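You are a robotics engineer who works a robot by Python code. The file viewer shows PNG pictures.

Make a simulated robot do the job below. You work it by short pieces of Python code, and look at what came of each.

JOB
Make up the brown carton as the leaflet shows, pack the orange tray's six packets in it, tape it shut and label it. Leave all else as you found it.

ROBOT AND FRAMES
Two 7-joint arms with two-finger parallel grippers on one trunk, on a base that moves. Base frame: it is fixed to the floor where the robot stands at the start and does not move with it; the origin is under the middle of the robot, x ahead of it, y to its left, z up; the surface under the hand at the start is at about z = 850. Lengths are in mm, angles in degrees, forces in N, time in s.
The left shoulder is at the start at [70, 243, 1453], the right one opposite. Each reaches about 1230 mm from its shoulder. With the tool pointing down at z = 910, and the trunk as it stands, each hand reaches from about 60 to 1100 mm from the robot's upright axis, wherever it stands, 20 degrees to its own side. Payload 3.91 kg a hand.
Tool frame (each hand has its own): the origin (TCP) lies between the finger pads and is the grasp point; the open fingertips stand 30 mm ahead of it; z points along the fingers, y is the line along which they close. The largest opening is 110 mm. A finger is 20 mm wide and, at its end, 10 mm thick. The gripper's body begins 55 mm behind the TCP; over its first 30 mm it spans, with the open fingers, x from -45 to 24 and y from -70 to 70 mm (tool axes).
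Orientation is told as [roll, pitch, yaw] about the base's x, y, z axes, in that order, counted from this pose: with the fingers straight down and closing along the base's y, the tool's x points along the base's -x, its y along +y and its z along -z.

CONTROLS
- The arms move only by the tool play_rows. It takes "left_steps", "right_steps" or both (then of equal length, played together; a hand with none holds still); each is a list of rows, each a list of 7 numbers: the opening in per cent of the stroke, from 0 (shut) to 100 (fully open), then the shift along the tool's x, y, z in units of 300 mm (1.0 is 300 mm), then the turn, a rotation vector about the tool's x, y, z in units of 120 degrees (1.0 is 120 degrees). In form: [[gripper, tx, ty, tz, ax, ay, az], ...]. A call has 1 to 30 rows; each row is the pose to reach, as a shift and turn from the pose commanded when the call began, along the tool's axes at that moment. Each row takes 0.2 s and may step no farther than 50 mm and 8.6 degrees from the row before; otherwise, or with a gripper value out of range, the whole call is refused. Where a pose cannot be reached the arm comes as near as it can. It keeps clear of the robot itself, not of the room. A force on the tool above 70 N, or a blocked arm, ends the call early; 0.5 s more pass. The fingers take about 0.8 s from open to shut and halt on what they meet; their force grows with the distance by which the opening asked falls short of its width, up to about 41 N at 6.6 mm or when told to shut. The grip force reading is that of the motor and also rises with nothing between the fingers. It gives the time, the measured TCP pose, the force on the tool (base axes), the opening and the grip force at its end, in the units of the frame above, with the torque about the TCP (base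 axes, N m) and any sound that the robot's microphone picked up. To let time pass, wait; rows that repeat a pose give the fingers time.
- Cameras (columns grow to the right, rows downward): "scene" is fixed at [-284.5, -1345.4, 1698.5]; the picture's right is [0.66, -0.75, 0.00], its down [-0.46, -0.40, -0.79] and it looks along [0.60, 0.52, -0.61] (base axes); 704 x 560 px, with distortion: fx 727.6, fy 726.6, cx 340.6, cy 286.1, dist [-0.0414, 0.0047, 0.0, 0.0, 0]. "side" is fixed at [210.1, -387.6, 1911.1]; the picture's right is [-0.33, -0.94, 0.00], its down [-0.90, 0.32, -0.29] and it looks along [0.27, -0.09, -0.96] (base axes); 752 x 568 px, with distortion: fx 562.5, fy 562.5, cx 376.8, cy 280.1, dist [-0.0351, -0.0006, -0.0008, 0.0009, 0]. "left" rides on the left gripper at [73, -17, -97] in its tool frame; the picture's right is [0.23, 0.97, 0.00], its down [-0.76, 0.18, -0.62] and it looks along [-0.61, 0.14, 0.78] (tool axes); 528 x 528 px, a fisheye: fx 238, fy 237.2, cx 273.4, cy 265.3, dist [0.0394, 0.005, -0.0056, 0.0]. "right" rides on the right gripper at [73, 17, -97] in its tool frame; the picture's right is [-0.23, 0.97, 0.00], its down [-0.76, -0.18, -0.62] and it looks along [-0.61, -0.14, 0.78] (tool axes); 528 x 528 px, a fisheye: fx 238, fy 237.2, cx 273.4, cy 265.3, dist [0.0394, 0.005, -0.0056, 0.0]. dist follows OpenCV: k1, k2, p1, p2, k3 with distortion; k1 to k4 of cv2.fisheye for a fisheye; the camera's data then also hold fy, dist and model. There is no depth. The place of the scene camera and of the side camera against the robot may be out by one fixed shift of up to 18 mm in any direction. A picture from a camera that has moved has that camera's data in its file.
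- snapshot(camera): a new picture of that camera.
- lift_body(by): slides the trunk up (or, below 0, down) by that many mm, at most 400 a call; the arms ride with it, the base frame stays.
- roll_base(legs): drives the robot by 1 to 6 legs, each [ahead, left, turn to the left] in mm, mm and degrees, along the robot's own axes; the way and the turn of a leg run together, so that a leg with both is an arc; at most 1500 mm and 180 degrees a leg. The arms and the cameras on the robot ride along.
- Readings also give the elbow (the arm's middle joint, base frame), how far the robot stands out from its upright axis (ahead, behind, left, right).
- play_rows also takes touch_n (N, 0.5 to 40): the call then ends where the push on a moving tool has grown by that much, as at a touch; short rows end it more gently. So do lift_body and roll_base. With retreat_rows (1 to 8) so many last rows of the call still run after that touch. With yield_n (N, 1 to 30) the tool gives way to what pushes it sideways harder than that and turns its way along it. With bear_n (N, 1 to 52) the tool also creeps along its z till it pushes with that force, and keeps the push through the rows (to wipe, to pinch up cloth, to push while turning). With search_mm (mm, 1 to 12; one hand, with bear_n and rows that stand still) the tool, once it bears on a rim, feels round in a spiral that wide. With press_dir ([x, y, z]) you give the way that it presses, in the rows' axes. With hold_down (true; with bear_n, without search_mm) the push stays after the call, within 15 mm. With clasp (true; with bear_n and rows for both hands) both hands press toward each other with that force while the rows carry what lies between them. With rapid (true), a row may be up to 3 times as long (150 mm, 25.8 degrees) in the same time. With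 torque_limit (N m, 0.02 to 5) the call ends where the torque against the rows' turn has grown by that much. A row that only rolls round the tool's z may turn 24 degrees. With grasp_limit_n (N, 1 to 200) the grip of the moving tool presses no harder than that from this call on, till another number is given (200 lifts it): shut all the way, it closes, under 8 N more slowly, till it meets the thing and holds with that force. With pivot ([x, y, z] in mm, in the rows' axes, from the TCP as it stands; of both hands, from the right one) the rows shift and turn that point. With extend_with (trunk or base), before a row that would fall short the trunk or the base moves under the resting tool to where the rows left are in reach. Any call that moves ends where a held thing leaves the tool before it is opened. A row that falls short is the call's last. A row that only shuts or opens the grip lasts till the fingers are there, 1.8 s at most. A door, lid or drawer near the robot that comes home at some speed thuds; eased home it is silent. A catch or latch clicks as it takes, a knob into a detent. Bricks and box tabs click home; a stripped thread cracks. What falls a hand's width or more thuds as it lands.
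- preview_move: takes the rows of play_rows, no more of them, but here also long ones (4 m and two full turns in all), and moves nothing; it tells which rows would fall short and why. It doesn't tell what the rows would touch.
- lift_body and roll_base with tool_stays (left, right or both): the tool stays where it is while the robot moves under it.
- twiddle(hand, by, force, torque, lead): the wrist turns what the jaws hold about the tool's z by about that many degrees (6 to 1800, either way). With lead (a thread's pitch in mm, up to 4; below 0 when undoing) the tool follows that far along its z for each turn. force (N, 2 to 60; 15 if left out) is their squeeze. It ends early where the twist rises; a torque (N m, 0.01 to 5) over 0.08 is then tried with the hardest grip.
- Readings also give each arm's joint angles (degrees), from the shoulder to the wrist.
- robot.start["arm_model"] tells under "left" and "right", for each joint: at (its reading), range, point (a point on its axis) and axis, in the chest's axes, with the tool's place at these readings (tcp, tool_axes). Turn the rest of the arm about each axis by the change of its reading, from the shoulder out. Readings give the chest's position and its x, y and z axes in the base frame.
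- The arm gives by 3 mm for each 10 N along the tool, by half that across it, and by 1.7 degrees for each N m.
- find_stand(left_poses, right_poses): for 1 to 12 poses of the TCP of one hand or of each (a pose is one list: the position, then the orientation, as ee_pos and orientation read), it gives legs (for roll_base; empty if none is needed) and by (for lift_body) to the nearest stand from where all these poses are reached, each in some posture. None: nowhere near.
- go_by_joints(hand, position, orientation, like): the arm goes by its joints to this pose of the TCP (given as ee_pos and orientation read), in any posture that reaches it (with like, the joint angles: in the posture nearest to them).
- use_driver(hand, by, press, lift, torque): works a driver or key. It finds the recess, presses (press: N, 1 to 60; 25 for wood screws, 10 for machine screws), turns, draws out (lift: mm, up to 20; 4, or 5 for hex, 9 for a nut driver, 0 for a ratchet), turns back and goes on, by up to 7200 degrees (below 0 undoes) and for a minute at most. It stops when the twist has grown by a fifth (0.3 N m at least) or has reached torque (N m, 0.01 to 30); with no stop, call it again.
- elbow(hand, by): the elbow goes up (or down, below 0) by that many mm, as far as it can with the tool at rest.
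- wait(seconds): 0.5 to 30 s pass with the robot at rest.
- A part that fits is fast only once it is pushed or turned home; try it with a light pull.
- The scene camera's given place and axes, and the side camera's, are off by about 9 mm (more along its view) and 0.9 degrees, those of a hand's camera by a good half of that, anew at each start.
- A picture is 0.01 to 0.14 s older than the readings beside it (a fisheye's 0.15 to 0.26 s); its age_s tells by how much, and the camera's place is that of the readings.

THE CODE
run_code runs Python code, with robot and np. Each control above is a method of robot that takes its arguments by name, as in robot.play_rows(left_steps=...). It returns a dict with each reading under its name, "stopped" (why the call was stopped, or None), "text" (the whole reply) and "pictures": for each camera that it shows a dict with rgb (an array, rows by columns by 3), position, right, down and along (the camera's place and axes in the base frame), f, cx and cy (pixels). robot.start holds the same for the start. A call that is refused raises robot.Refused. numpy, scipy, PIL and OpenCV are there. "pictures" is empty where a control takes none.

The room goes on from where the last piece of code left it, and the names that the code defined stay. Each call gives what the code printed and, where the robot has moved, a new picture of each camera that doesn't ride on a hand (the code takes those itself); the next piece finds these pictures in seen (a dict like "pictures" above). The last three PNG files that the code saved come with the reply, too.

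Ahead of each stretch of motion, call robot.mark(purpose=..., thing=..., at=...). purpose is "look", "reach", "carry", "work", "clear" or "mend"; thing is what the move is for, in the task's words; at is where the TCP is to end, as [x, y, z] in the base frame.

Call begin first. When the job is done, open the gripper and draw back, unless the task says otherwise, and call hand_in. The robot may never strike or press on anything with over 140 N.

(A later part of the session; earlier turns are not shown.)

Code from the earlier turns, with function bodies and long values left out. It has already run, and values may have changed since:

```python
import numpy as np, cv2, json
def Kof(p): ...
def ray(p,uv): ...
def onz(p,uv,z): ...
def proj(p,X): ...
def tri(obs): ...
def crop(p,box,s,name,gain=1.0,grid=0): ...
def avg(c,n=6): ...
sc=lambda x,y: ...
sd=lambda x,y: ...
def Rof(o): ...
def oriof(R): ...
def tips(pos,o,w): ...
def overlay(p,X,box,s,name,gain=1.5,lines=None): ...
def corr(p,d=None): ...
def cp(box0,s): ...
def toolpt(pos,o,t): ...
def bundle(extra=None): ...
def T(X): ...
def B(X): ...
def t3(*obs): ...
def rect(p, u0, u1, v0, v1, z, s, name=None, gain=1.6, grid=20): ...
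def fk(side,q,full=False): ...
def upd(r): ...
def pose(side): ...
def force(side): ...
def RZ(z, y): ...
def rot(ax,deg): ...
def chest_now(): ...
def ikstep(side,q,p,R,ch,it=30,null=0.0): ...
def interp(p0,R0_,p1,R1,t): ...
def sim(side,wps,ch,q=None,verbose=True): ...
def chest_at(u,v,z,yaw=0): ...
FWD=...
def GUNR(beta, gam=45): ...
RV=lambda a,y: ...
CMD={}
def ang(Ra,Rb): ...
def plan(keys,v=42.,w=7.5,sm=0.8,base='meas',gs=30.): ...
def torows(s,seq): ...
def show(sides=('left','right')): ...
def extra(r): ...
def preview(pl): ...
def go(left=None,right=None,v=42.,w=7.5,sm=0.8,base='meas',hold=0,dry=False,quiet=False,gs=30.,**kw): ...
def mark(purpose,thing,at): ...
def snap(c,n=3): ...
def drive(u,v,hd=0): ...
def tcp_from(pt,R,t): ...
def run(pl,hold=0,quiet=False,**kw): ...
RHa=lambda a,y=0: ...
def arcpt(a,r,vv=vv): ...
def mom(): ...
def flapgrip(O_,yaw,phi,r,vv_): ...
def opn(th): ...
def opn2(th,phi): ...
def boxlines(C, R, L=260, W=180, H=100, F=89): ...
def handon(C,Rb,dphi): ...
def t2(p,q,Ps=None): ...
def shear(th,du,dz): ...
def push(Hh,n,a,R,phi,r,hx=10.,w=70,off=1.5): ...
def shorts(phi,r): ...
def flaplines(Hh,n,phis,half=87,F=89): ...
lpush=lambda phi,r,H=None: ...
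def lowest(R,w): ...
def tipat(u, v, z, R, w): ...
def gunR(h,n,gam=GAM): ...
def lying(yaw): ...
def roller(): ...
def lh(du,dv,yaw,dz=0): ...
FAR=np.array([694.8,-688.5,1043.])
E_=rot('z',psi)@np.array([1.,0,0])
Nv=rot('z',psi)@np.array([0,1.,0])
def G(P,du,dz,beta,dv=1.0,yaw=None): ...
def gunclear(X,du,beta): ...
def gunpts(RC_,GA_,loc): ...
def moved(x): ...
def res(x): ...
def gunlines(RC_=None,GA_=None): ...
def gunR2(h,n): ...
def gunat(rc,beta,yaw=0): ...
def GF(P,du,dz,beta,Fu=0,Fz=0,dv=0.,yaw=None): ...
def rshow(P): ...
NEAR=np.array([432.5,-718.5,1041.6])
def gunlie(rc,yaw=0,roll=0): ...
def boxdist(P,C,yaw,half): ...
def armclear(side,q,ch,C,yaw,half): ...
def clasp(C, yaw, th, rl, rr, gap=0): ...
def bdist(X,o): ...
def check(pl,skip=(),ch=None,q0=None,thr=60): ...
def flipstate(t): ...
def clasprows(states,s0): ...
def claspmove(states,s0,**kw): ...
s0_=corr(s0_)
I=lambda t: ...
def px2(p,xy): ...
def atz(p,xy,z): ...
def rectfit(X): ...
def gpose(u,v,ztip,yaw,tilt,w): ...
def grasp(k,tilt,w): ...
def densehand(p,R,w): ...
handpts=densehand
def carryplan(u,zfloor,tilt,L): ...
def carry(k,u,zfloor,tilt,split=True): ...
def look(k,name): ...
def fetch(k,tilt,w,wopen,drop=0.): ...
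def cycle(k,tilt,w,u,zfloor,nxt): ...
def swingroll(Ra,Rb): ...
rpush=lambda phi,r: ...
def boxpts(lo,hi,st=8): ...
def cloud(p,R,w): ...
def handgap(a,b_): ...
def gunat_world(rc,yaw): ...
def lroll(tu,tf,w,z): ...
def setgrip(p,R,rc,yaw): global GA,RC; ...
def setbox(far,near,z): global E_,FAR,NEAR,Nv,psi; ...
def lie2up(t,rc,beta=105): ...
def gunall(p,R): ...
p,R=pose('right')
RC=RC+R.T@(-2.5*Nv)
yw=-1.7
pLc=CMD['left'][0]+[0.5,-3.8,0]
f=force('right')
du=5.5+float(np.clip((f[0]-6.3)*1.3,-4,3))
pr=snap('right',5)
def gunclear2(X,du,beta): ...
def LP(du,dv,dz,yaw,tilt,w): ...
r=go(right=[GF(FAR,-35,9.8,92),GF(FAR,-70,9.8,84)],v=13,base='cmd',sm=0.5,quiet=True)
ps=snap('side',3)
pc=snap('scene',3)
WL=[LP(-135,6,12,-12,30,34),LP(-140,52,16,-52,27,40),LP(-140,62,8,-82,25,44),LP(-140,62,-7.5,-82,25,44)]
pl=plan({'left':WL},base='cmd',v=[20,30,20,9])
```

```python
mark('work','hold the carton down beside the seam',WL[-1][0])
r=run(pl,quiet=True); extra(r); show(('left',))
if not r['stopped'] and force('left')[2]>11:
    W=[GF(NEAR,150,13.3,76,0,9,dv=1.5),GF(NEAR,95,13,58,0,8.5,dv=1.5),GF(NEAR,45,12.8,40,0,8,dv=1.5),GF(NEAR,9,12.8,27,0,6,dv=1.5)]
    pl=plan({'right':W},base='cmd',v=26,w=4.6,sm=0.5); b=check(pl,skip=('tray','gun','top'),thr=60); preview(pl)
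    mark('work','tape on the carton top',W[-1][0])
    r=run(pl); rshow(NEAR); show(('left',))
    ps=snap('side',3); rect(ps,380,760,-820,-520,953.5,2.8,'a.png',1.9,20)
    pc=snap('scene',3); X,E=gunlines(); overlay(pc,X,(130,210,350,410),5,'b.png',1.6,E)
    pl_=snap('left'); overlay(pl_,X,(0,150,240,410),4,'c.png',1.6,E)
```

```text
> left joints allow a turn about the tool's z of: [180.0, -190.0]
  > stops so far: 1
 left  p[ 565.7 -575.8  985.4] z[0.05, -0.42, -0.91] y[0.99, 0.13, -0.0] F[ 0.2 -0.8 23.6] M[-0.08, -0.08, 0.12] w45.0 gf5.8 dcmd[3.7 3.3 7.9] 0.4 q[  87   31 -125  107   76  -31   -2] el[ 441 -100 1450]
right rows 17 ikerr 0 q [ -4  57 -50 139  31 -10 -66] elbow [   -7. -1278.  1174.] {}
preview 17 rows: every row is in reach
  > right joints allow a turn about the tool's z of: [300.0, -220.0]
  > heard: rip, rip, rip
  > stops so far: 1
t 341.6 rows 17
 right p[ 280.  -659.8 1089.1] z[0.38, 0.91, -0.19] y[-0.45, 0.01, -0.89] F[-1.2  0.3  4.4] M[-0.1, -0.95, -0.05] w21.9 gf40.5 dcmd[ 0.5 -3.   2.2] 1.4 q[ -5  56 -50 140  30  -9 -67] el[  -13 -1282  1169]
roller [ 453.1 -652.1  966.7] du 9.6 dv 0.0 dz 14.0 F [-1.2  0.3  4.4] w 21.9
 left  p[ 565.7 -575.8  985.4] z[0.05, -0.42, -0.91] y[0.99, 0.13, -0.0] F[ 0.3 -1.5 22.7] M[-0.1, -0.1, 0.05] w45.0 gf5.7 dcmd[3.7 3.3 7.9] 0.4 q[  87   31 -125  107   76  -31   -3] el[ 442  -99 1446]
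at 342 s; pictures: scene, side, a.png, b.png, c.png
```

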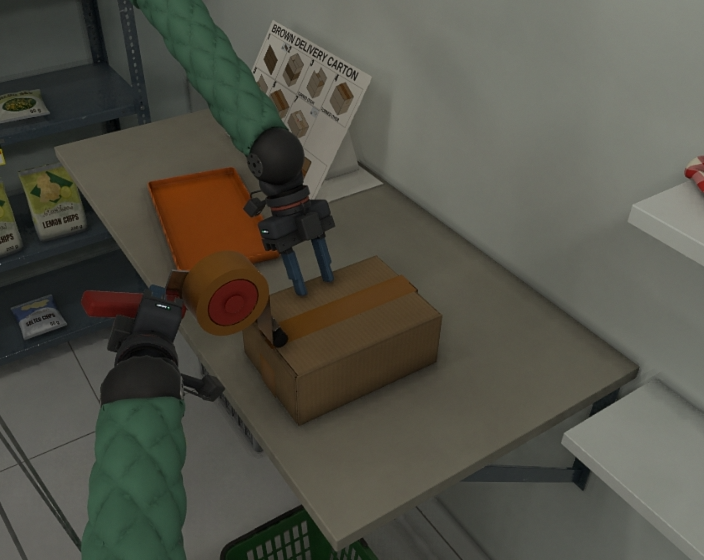

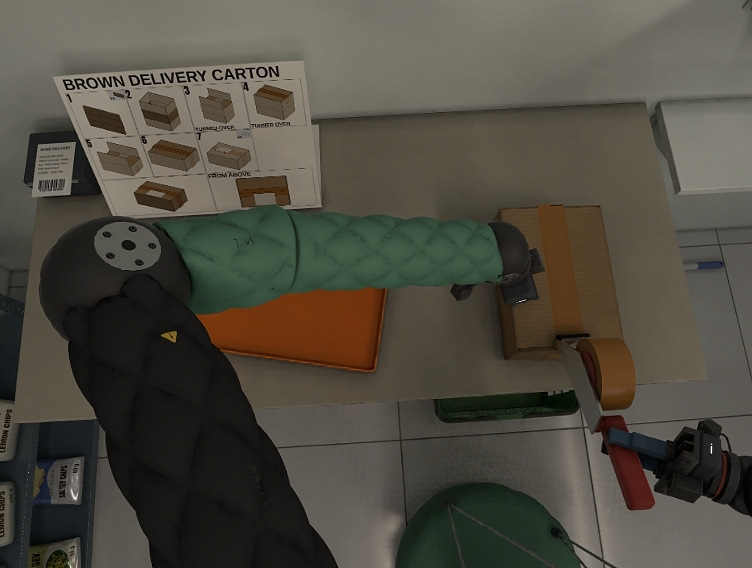

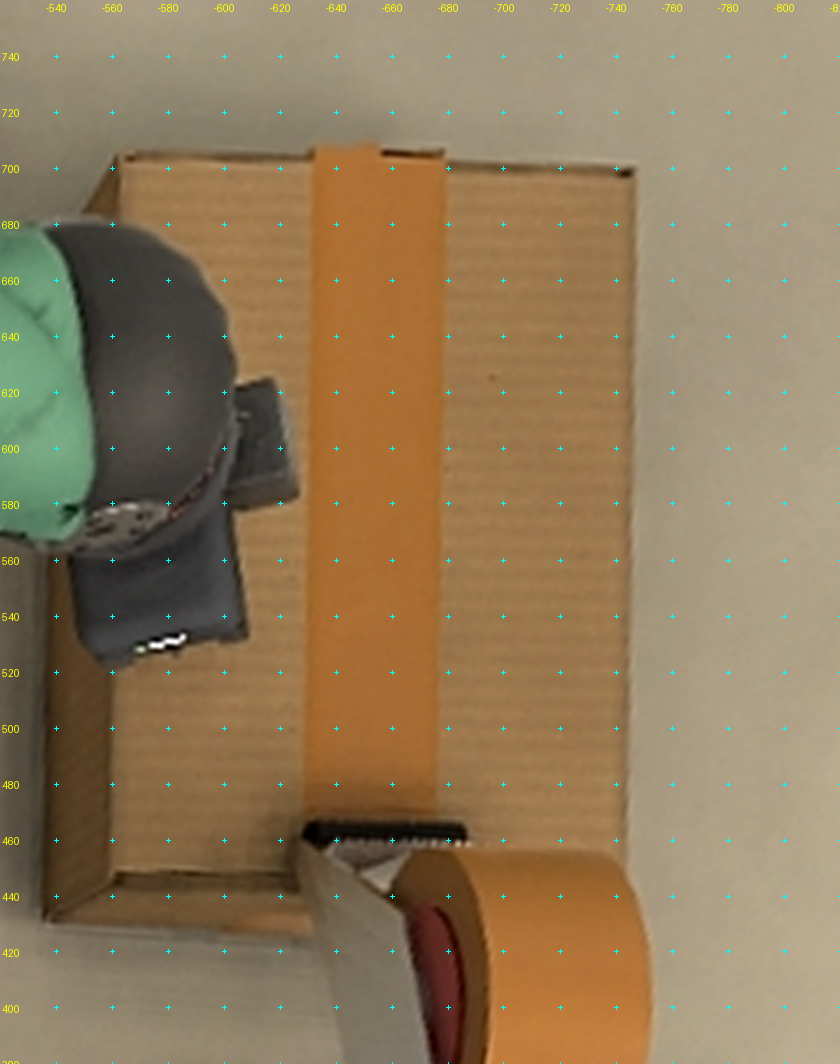

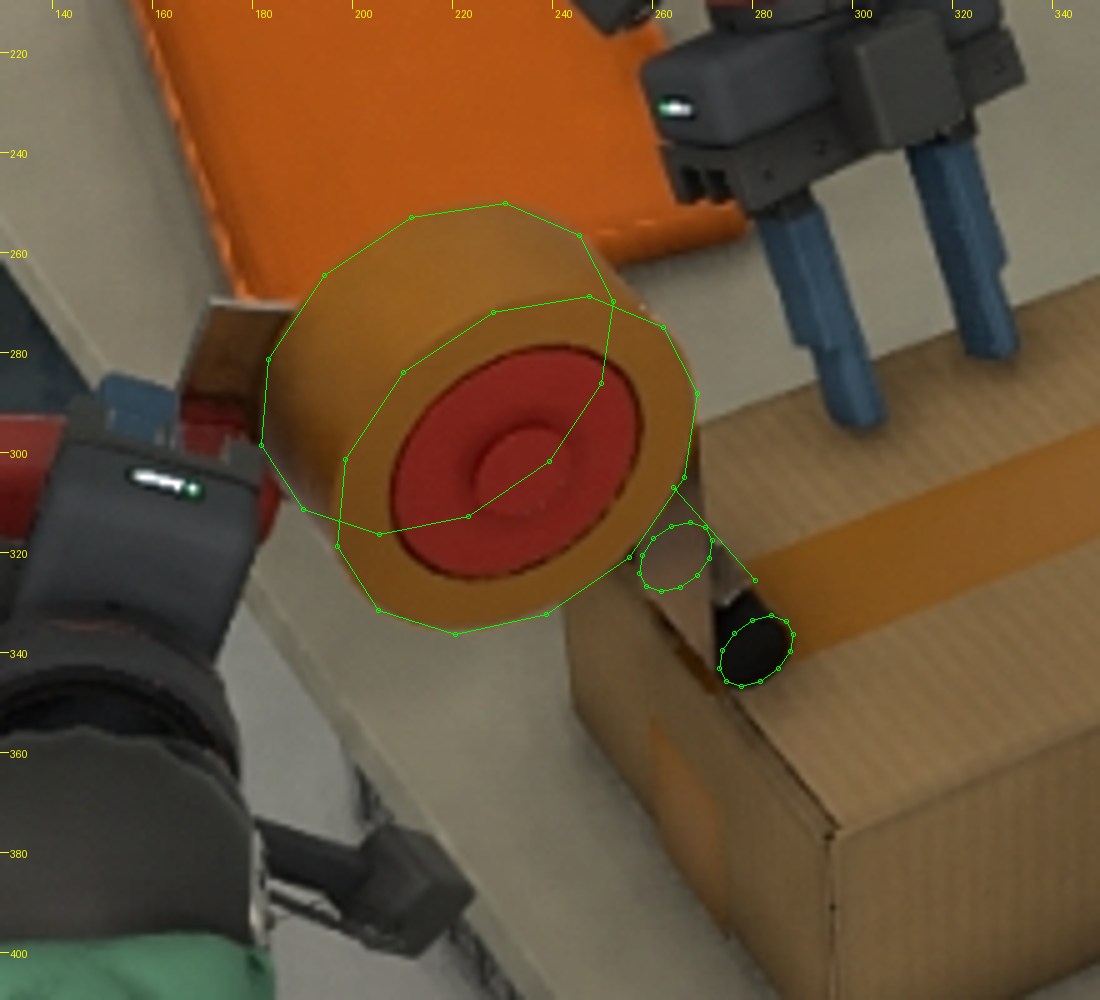

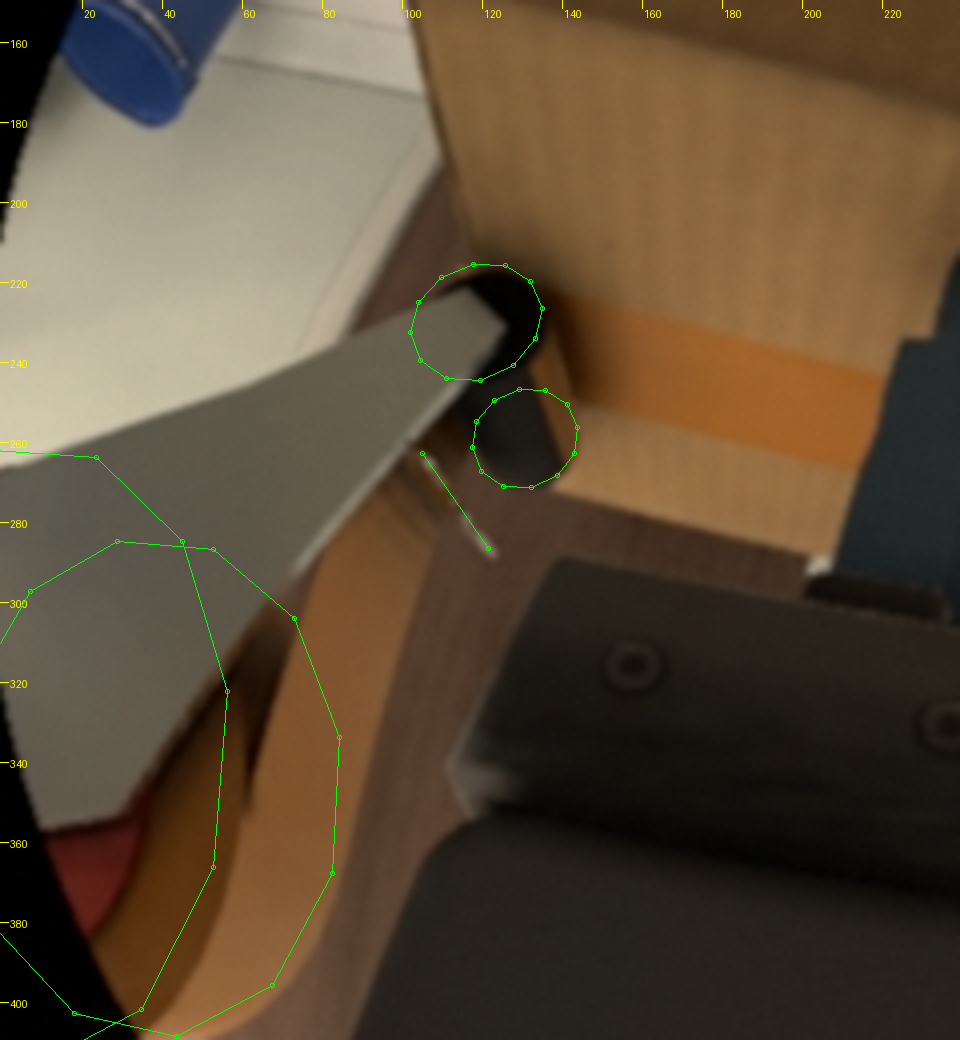

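```python
W=[GF(NEAR,0,11,26,dv=1.5),GF(NEAR,-7,10.8,26,dv=1.5),GF(NEAR,-12.5,6.5,26,dv=1.5),GF(NEAR,-13.3,0,26,dv=1.5,yaw=yw),GF(NEAR,-11.5,-6,26,dv=1.5,yaw=yw),GF(NEAR,-6,-6,26,dv=1.5,yaw=yw)]
pl=plan({'right':W},base='cmd',v=[8,7,7,7,7,4],w=3,sm=0.2); preview({'right':pl['right']+[GF(NEAR,-5,-25,26,yaw=yw),GF(NEAR,-5,-43,26,yaw=yw)]})
mark('work','tape on the carton top',GF(NEAR,-12.5,-45,26)[0])
r=run(pl,quiet=True); extra(r); rshow(NEAR); show(('right',))
f=force('right')
if not r['stopped'] and f[2]<0 and (roller()-NEAR)[2]<2:
    du=-6+float(np.clip((5.8+f[0])*0.8,-3,4.5)); print('du',du)
    r=go(right=[GF(NEAR,du,-8,26,dv=1.5,yaw=yw),GF(NEAR,du,-42,26,dv=1.5,yaw=yw)],base='cmd',v=[4,11],sm=0.4); rshow(NEAR)
pc=snap('scene',4); X,E=gunlines(); crop(pc,(170,260,330,430),6,'b.png',1.8,20)
```

```text
preview 10 rows: every row is in reach
  > right joints allow a turn about the tool's z of: [310.0, -210.0]
  > stops so far: 1
roller [ 438.7 -651.5  959. ] du -4.8 dv 0.4 dz 6.3 F [-18.7  -1.3  15.3] w 21.9
 right p[ 258.7 -657.  1071.2] z[0.41, 0.9, -0.16] y[-0.4, 0.02, -0.92] F[-18.7  -1.3  15.3] M[-0.19, -0.96, -0.08] w21.9 gf40.7 dcmd[-3.6 -3.2  4.9] 1.7 q[-10  55 -48 139  25  -7 -70] el[  -41 -1275  1161]
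at 344 s; pictures: scene, side, b.png
```

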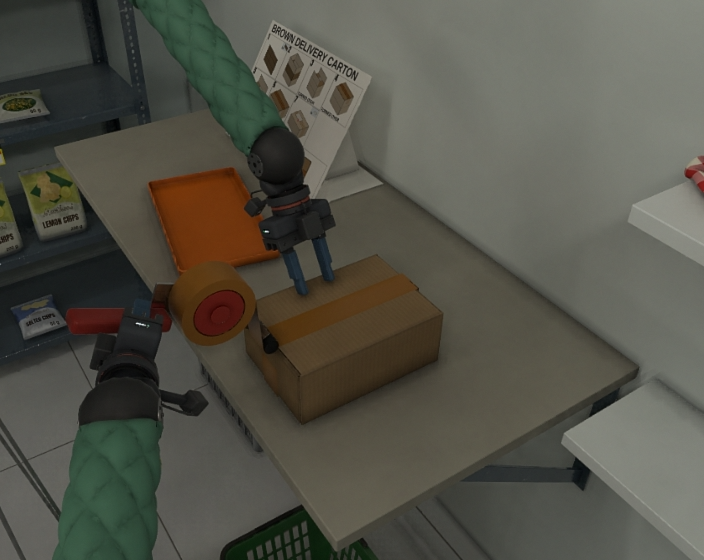

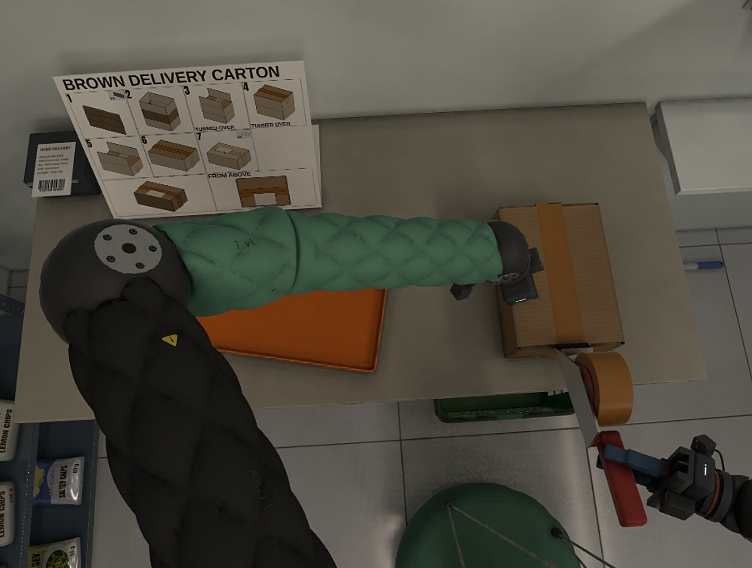

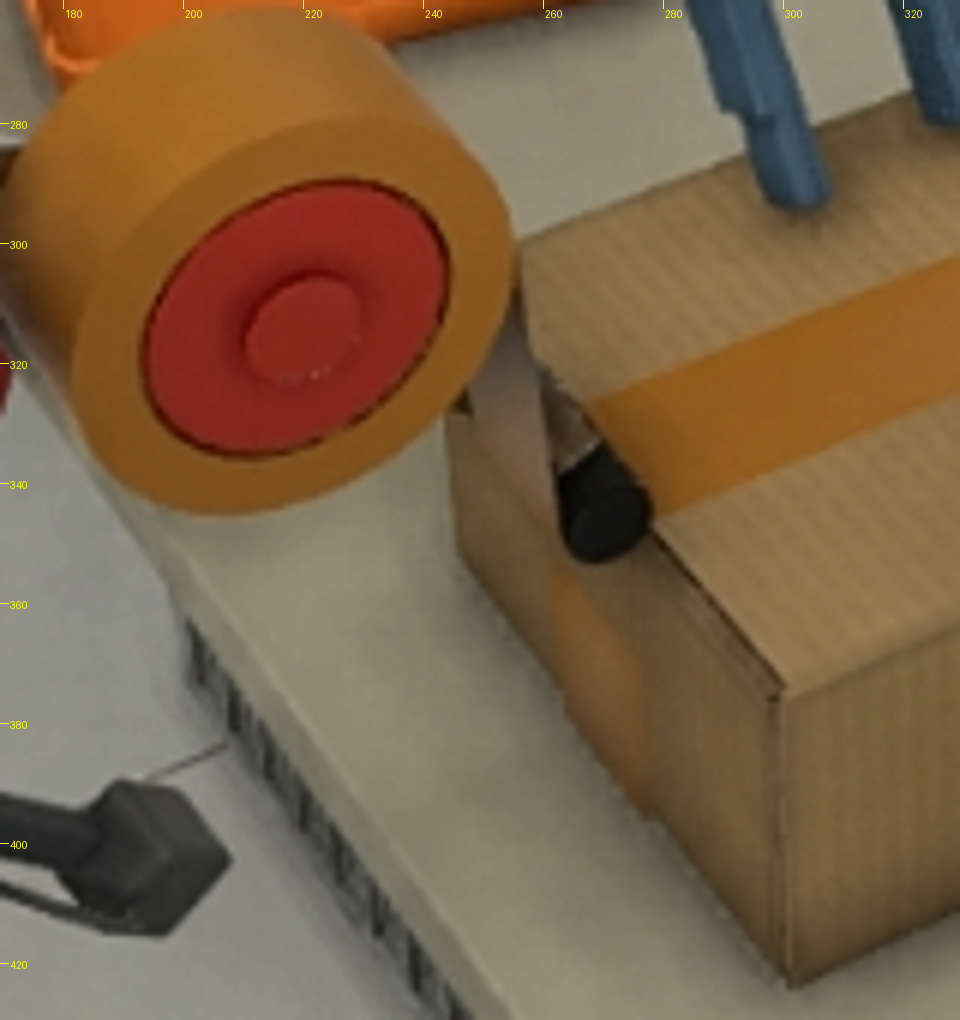

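```python
ps=snap('side',4); rect(ps,400,740,-780,-520,953.5,3.2,'a.png',1.9,20); show(('left',))
W=[GF(NEAR,-15,-3,26,dv=1.5,yaw=0),GF(NEAR,-14,-10,26,dv=1.5,yaw=0)]
mark('mend','tape roller caught on the near edge',W[-1][0])
r=go(right=W,base='cmd',v=[6,5],w=3,sm=0.3); rshow(NEAR); show(('left',))
ps=snap('side',4); rect(ps,400,740,-780,-520,953.5,3.2,'b.png',1.9,20)
pl_=snap('left'); X,E=gunlines(); overlay(pl_,X,(0,130,240,390),4,'c.png',1.6,E)
```

```text
left  p[ 567.2 -576.4  984.8] z[0.06, -0.42, -0.9] y[0.99, 0.14, 0.0] F[ 6.1 -1.5 20.7] M[-0.13, -0.06, 0.12] w44.1 gf2.1 dcmd[5.1 2.7 7.3] 0.3 q[  87   31 -125  106   76  -31   -3] el[ 446 -101 1447]
  > right joints allow a turn about the tool's z of: [310.0, -210.0]
  > stops so far: 1
t 345.6 rows 5
 right p[ 256.6 -660.4 1063.4] z[0.38, 0.91, -0.17] y[-0.43, 0.01, -0.9] F[ 0.1 -0.4 -4.2] M[-0.05, 0.39, -0.01] w21.9 gf40.5 dcmd[ 2.2 -1.6  1.1] 0.5 q[ -8  56 -52 138  26  -5 -69] el[  -30 -1283  1172]
roller [ 432.5 -650.8  945. ] du -11.1 dv 1.0 dz -7.7 F [ 0.1 -0.4 -4.2] w 21.9
 left  p[ 567.3 -576.4  984.7] z[0.06, -0.42, -0.9] y[0.99, 0.14, -0.0] F[ 4.5 -1.4 21.9] M[-0.08, -0.02, 0.15] w44.1 gf1.7 dcmd[5.2 2.7 7.2] 0.2 q[  87   31 -125  107   76  -31   -3] el[ 442  -98 1451]
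at 346 s; pictures: scene, side, a.png, b.png, c.png
```

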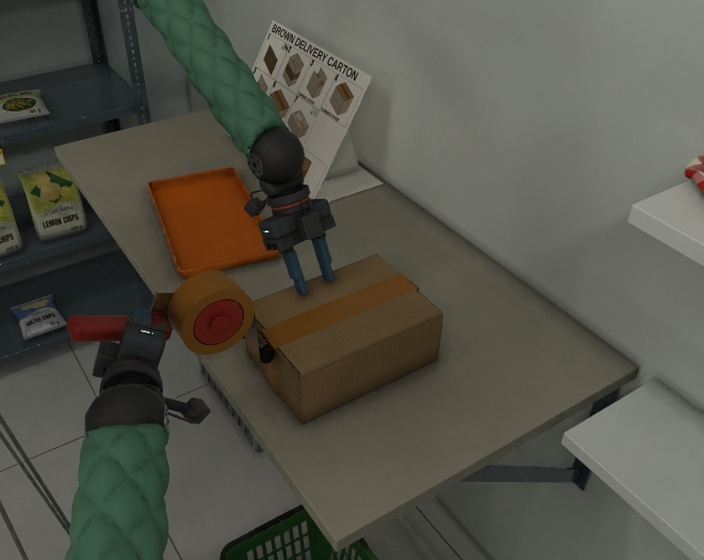

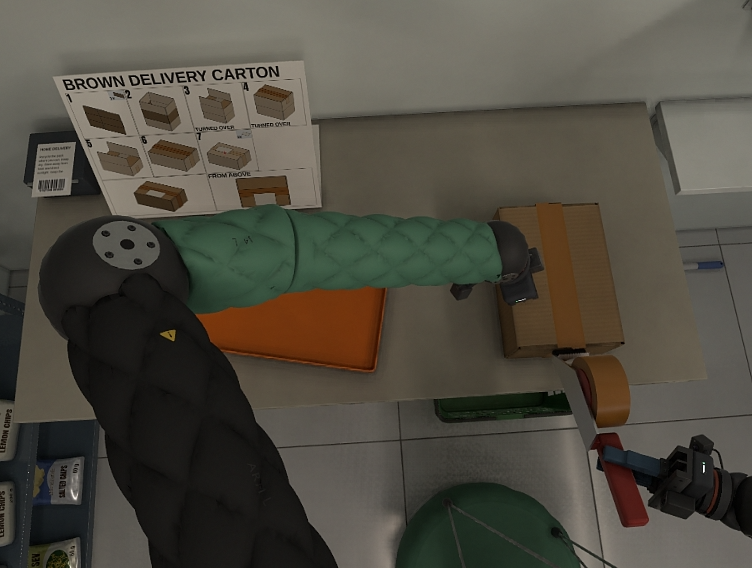

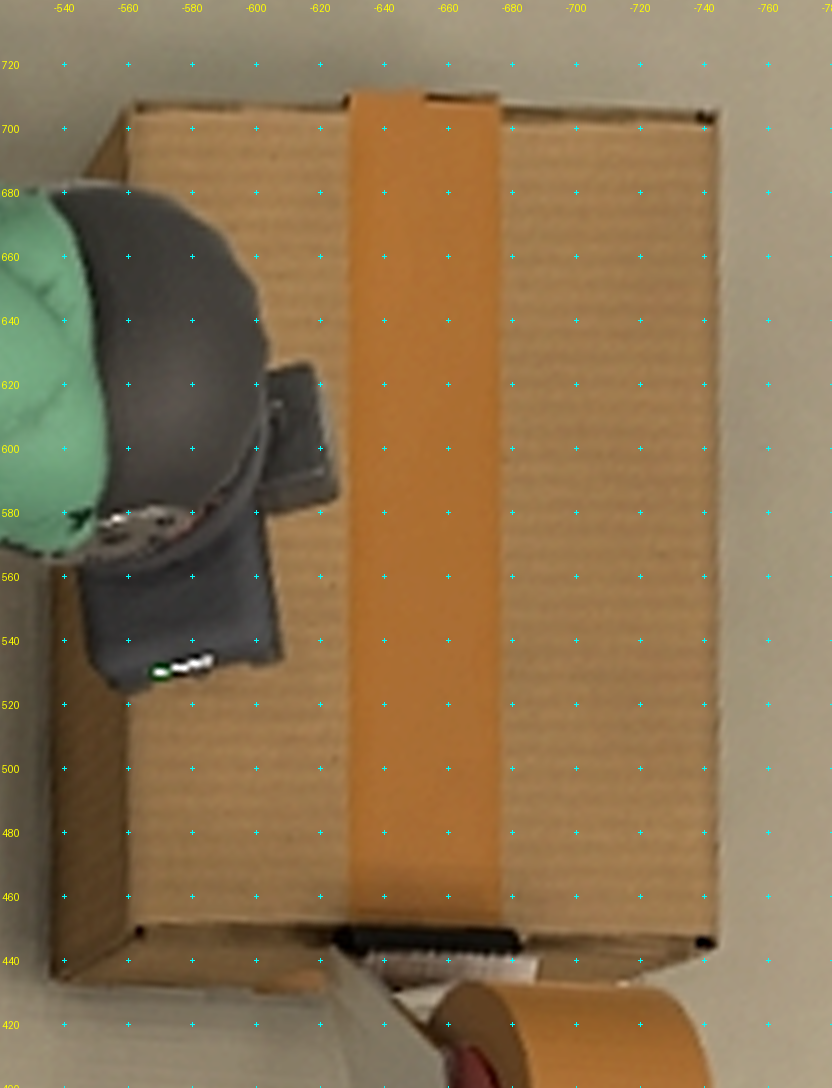

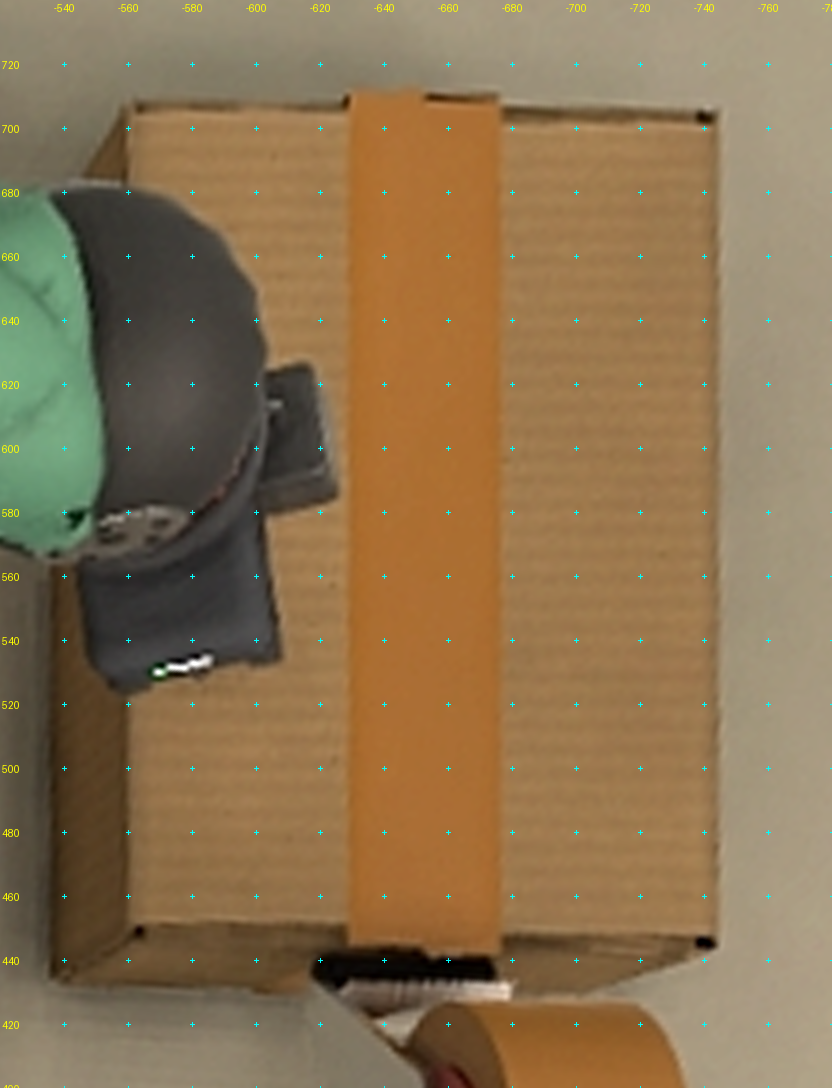

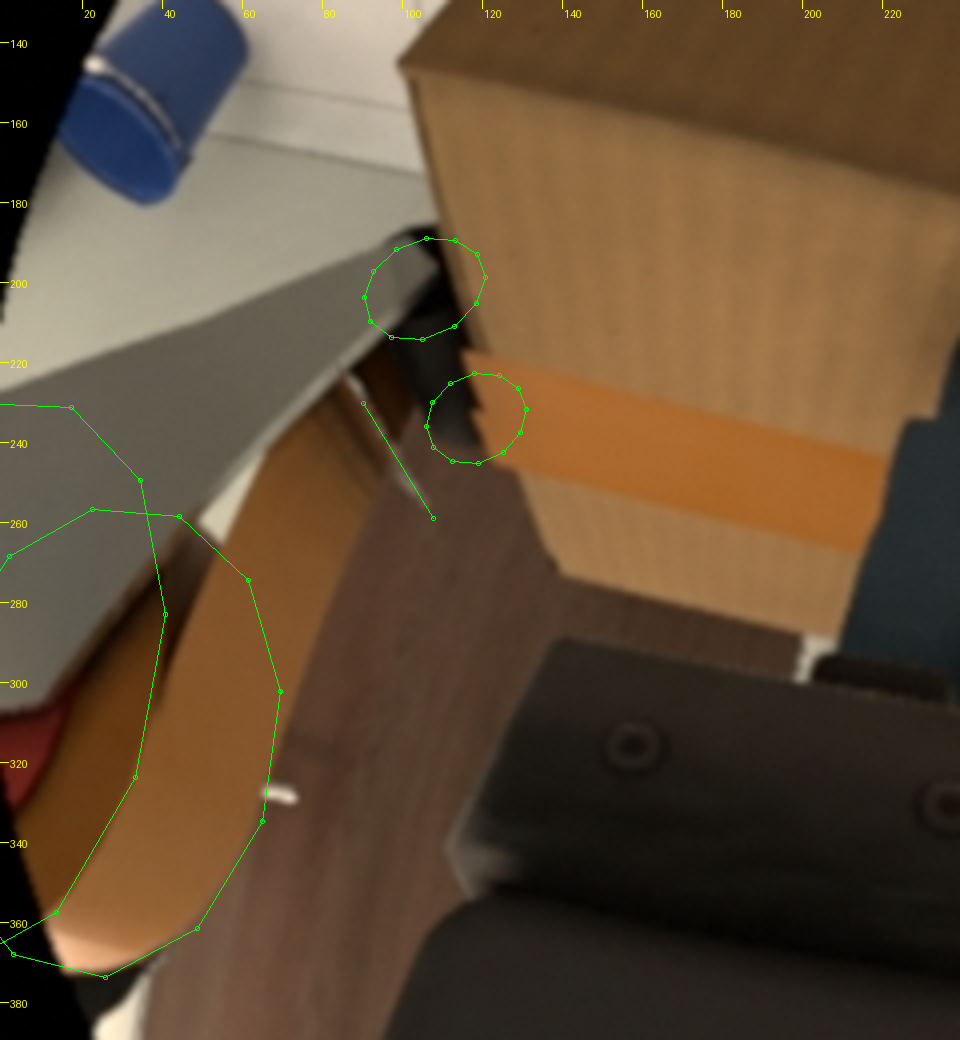

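```python
yw=-1.0
mark('work','tape on the carton top',GF(NEAR,-9.5,-45,26)[0])
r=go(right=[GF(NEAR,-7,-10,26,dv=1,yaw=yw)],base='cmd',v=4,sm=0.3,quiet=True); extra(r); rshow(NEAR)
f=force('right'); du=-7+float(np.clip((5.8+f[0])*0.8,-3,4)); print('du',du)
if f[2]<0:
    r=go(right=[GF(NEAR,du,-13,26,dv=1,yaw=yw),GF(NEAR,du,-43,26,dv=1,yaw=yw)],base='cmd',v=[4,11],sm=0.4); rshow(NEAR)
pc=snap('scene',4); crop(pc,(170,270,330,440),6,'b.png',1.8,20)
```

```text
> right joints allow a turn about the tool's z of: [310.0, -210.0]
  > heard: rip
  > stops so far: 1
roller [ 433.2 -649.3  939.6] du -10.3 dv 2.6 dz -13.1 F [-7.1  0.  -3.2] w 21.9
du -8.00835199709386
  > right joints allow a turn about the tool's z of: [310.0, -210.0]
  > heard: rip
  > stops so far: 1
t 347.7 rows 5
 right p[ 259.4 -655.9 1030.8] z[0.39, 0.9, -0.18] y[-0.45, 0.02, -0.89] F[-6.7 -0.2 -2.9] M[-0.07, 1.03, 0.01] w21.9 gf40.4 dcmd[-0.9  0.4  1.5] 1.5 q[ -7  55 -53 134  26  -3 -69] el[  -29 -1274  1158]
roller [ 433.3 -648.5  909.3] du -10.3 dv 3.3 dz -43.4 F [-6.7 -0.2 -2.9] w 21.9
at 348 s; pictures: scene, side, b.png
```

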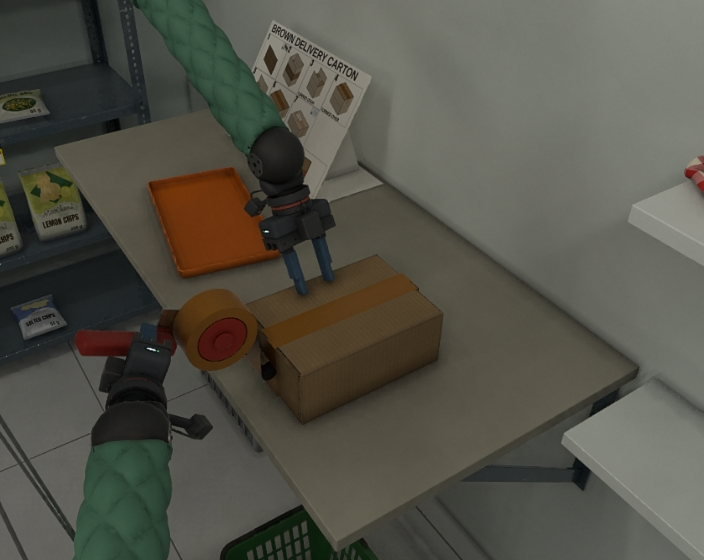

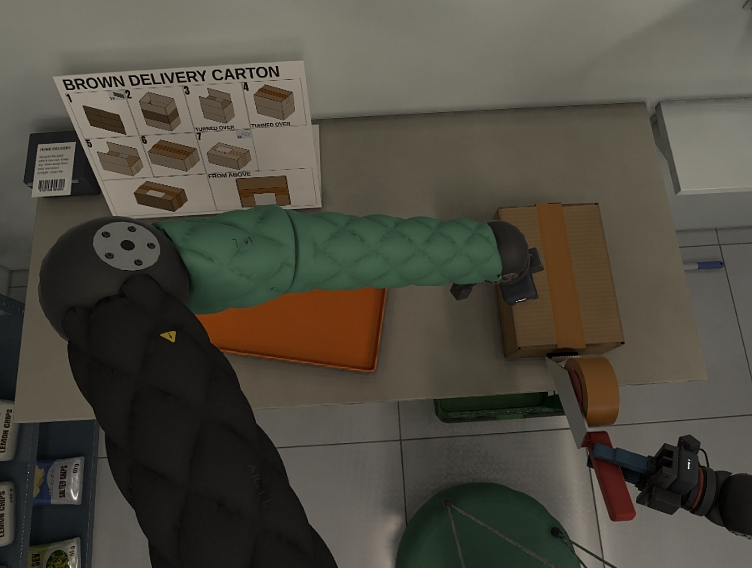

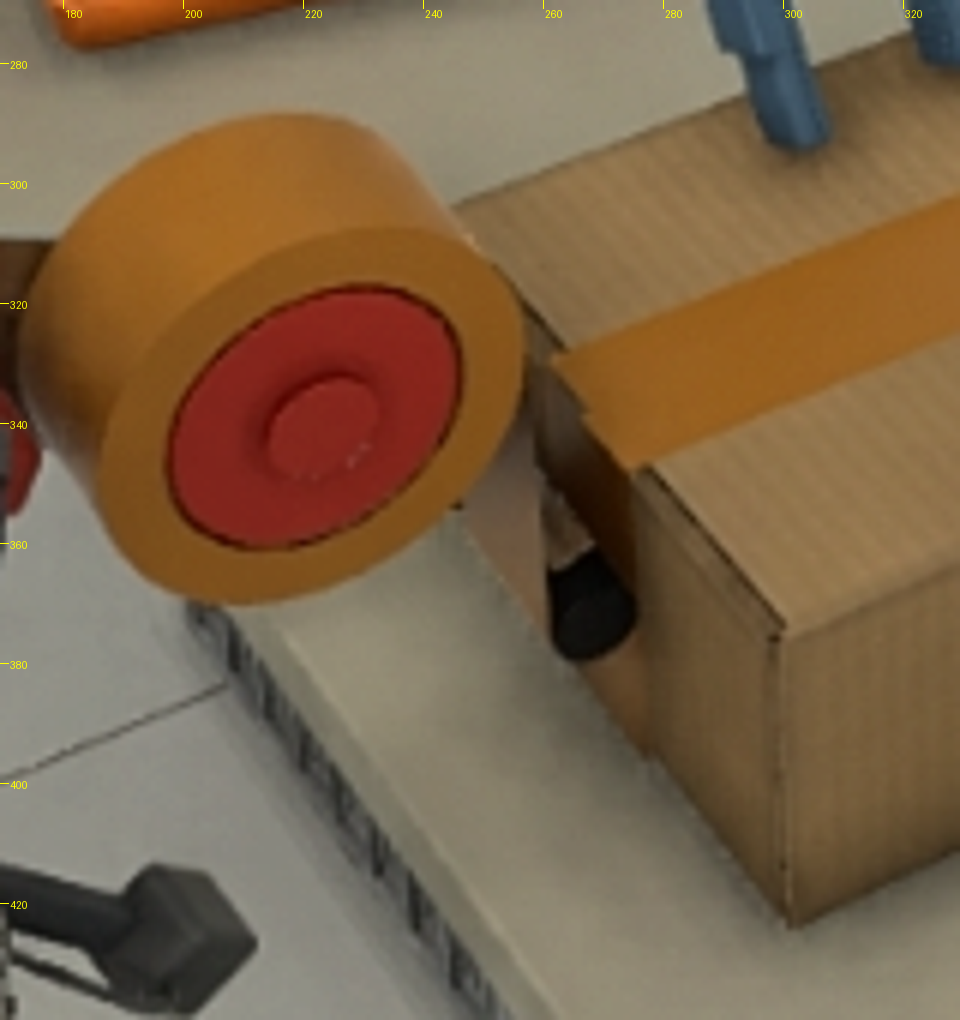

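```python
W=[GF(NEAR,-9,-45.5,28,-2,0,dv=0,yaw=yw),GF(NEAR,-11,-46,40,-4.5,0,dv=0,yaw=yw),GF(NEAR,-12.5,-46.5,53,-4,0,dv=0,yaw=yw)]
pl=plan({'right':W},base='cmd',v=16,w=3.6,sm=0.4); preview(pl); check(pl,skip=('tray','gun','top'),thr=50)
mark('work','cut the tape',W[-1][0])
r=run(pl); rshow(NEAR)
```

```text
preview 9 rows: every row is in reach
right rows 9 ikerr 0 q [ 13  59 -58 137  51 -17 -54] elbow [   77. -1287.  1201.] {}
  > right joints allow a turn about the tool's z of: [270.0, -250.0]
  > heard: snap
  > stops so far: 1
t 349.9 rows 9
 right p[ 329.3 -658.1 1092.9] z[0.27, 0.91, -0.32] y[-0.79, 0.02, -0.61] F[-6.2 -0.5 -4.8] M[-0.06, 1.17, 0.13] w21.9 gf41.2 dcmd[-0.7  0.4  0.7] 1.6 q[ 11  58 -56 138  51 -19 -54] el[   72 -1286  1191]
roller [ 432.5 -649.3  907.7] du -11.1 dv 2.5 dz -45.0 F [-6.2 -0.5 -4.8] w 21.9
at 350 s; pictures: scene, side
```

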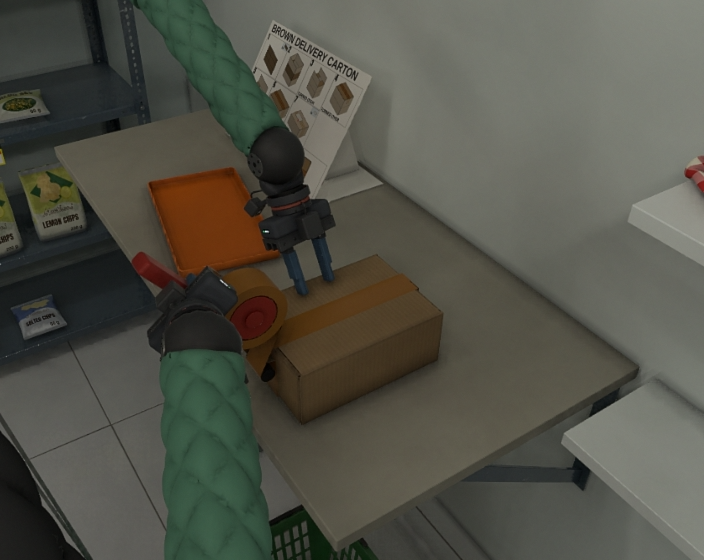

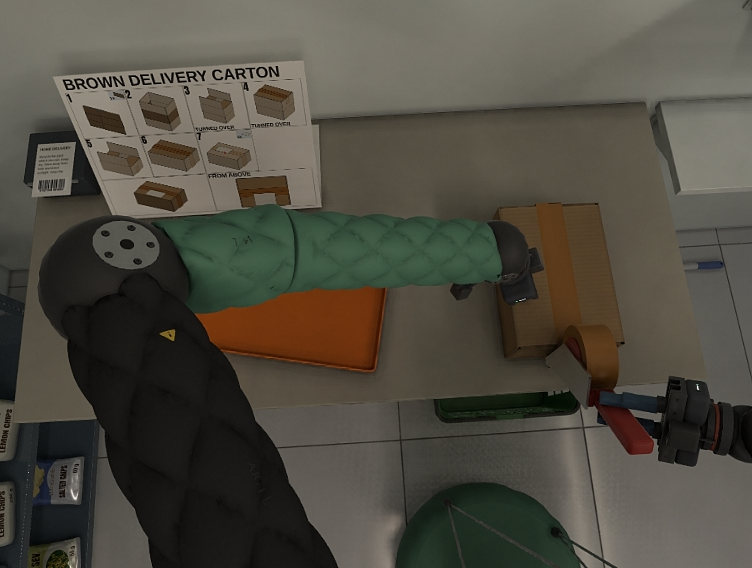

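```python
crop(s0_,(10,115,120,215),9,'a.png',1.5,20)
rect(ps if False else s0_,760,980,180,380,927,4.5,'b.png',1.5,20)
crop(s0_,(120,120,320,220),5.5,'c.png',1.3)
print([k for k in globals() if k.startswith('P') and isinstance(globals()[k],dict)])
```

```text
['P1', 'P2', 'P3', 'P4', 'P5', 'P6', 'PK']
at 350 s; pictures: a.png, b.png, c.png
```

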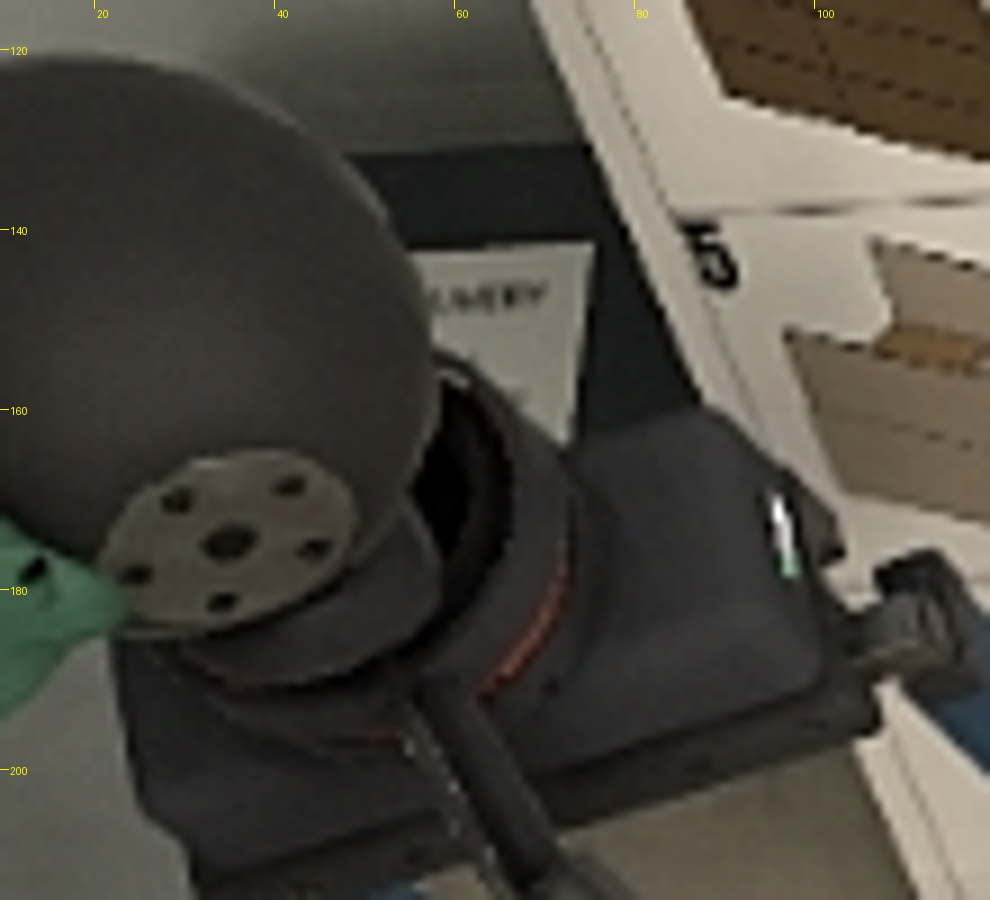

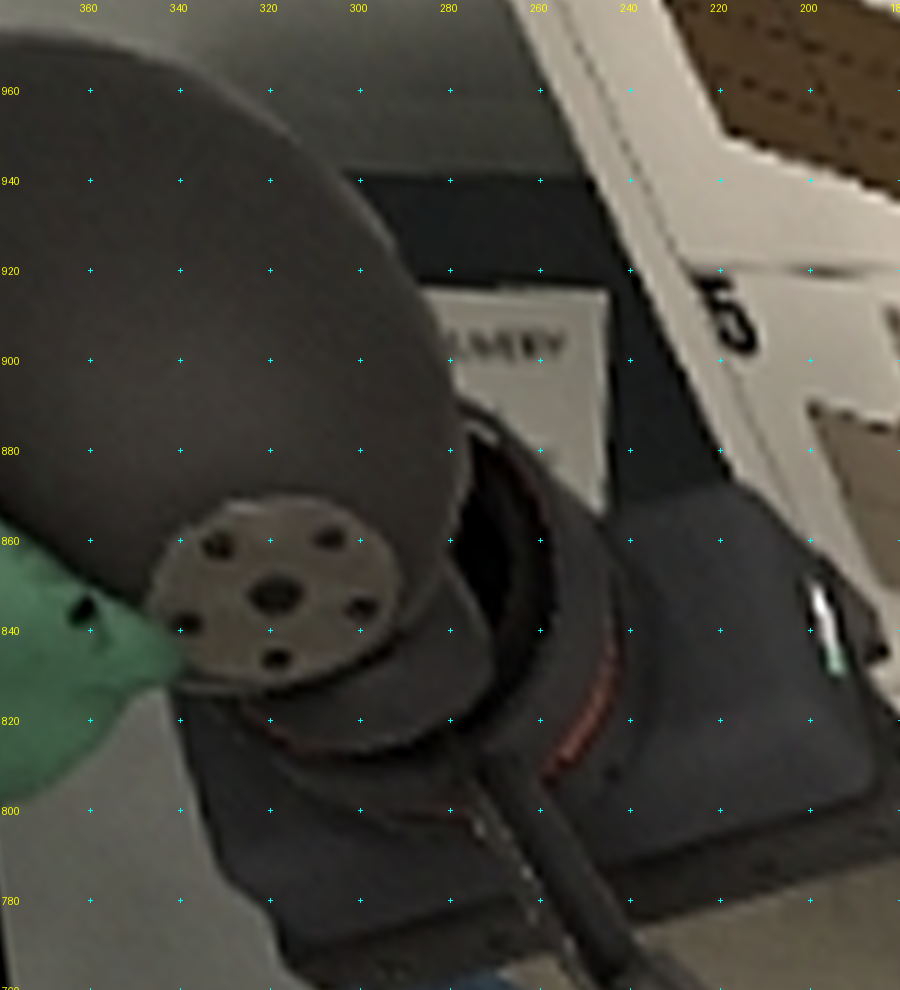

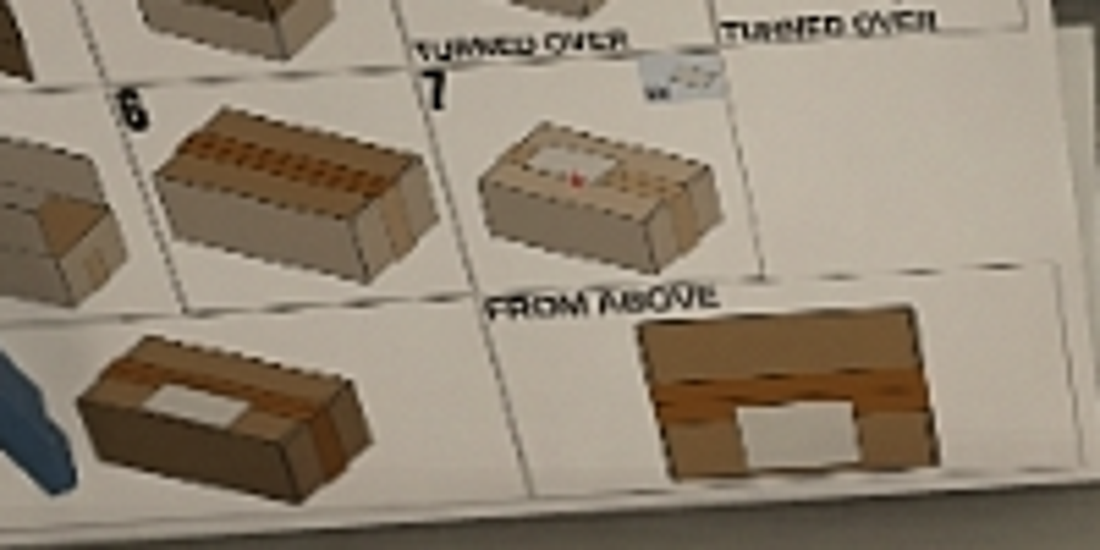

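```python
ps=snap('side',12); pc=snap('scene',12)
crop(ps,(10,115,120,215),9,'a.png',1.5,20)
crop(pc,(195,60,265,130),13,'b.png',1.7,20)
crop(ps,(215,160,305,220),12,'c.png',1.3,10)
```

```text
at 350 s; pictures: a.png, b.png, c.png
```

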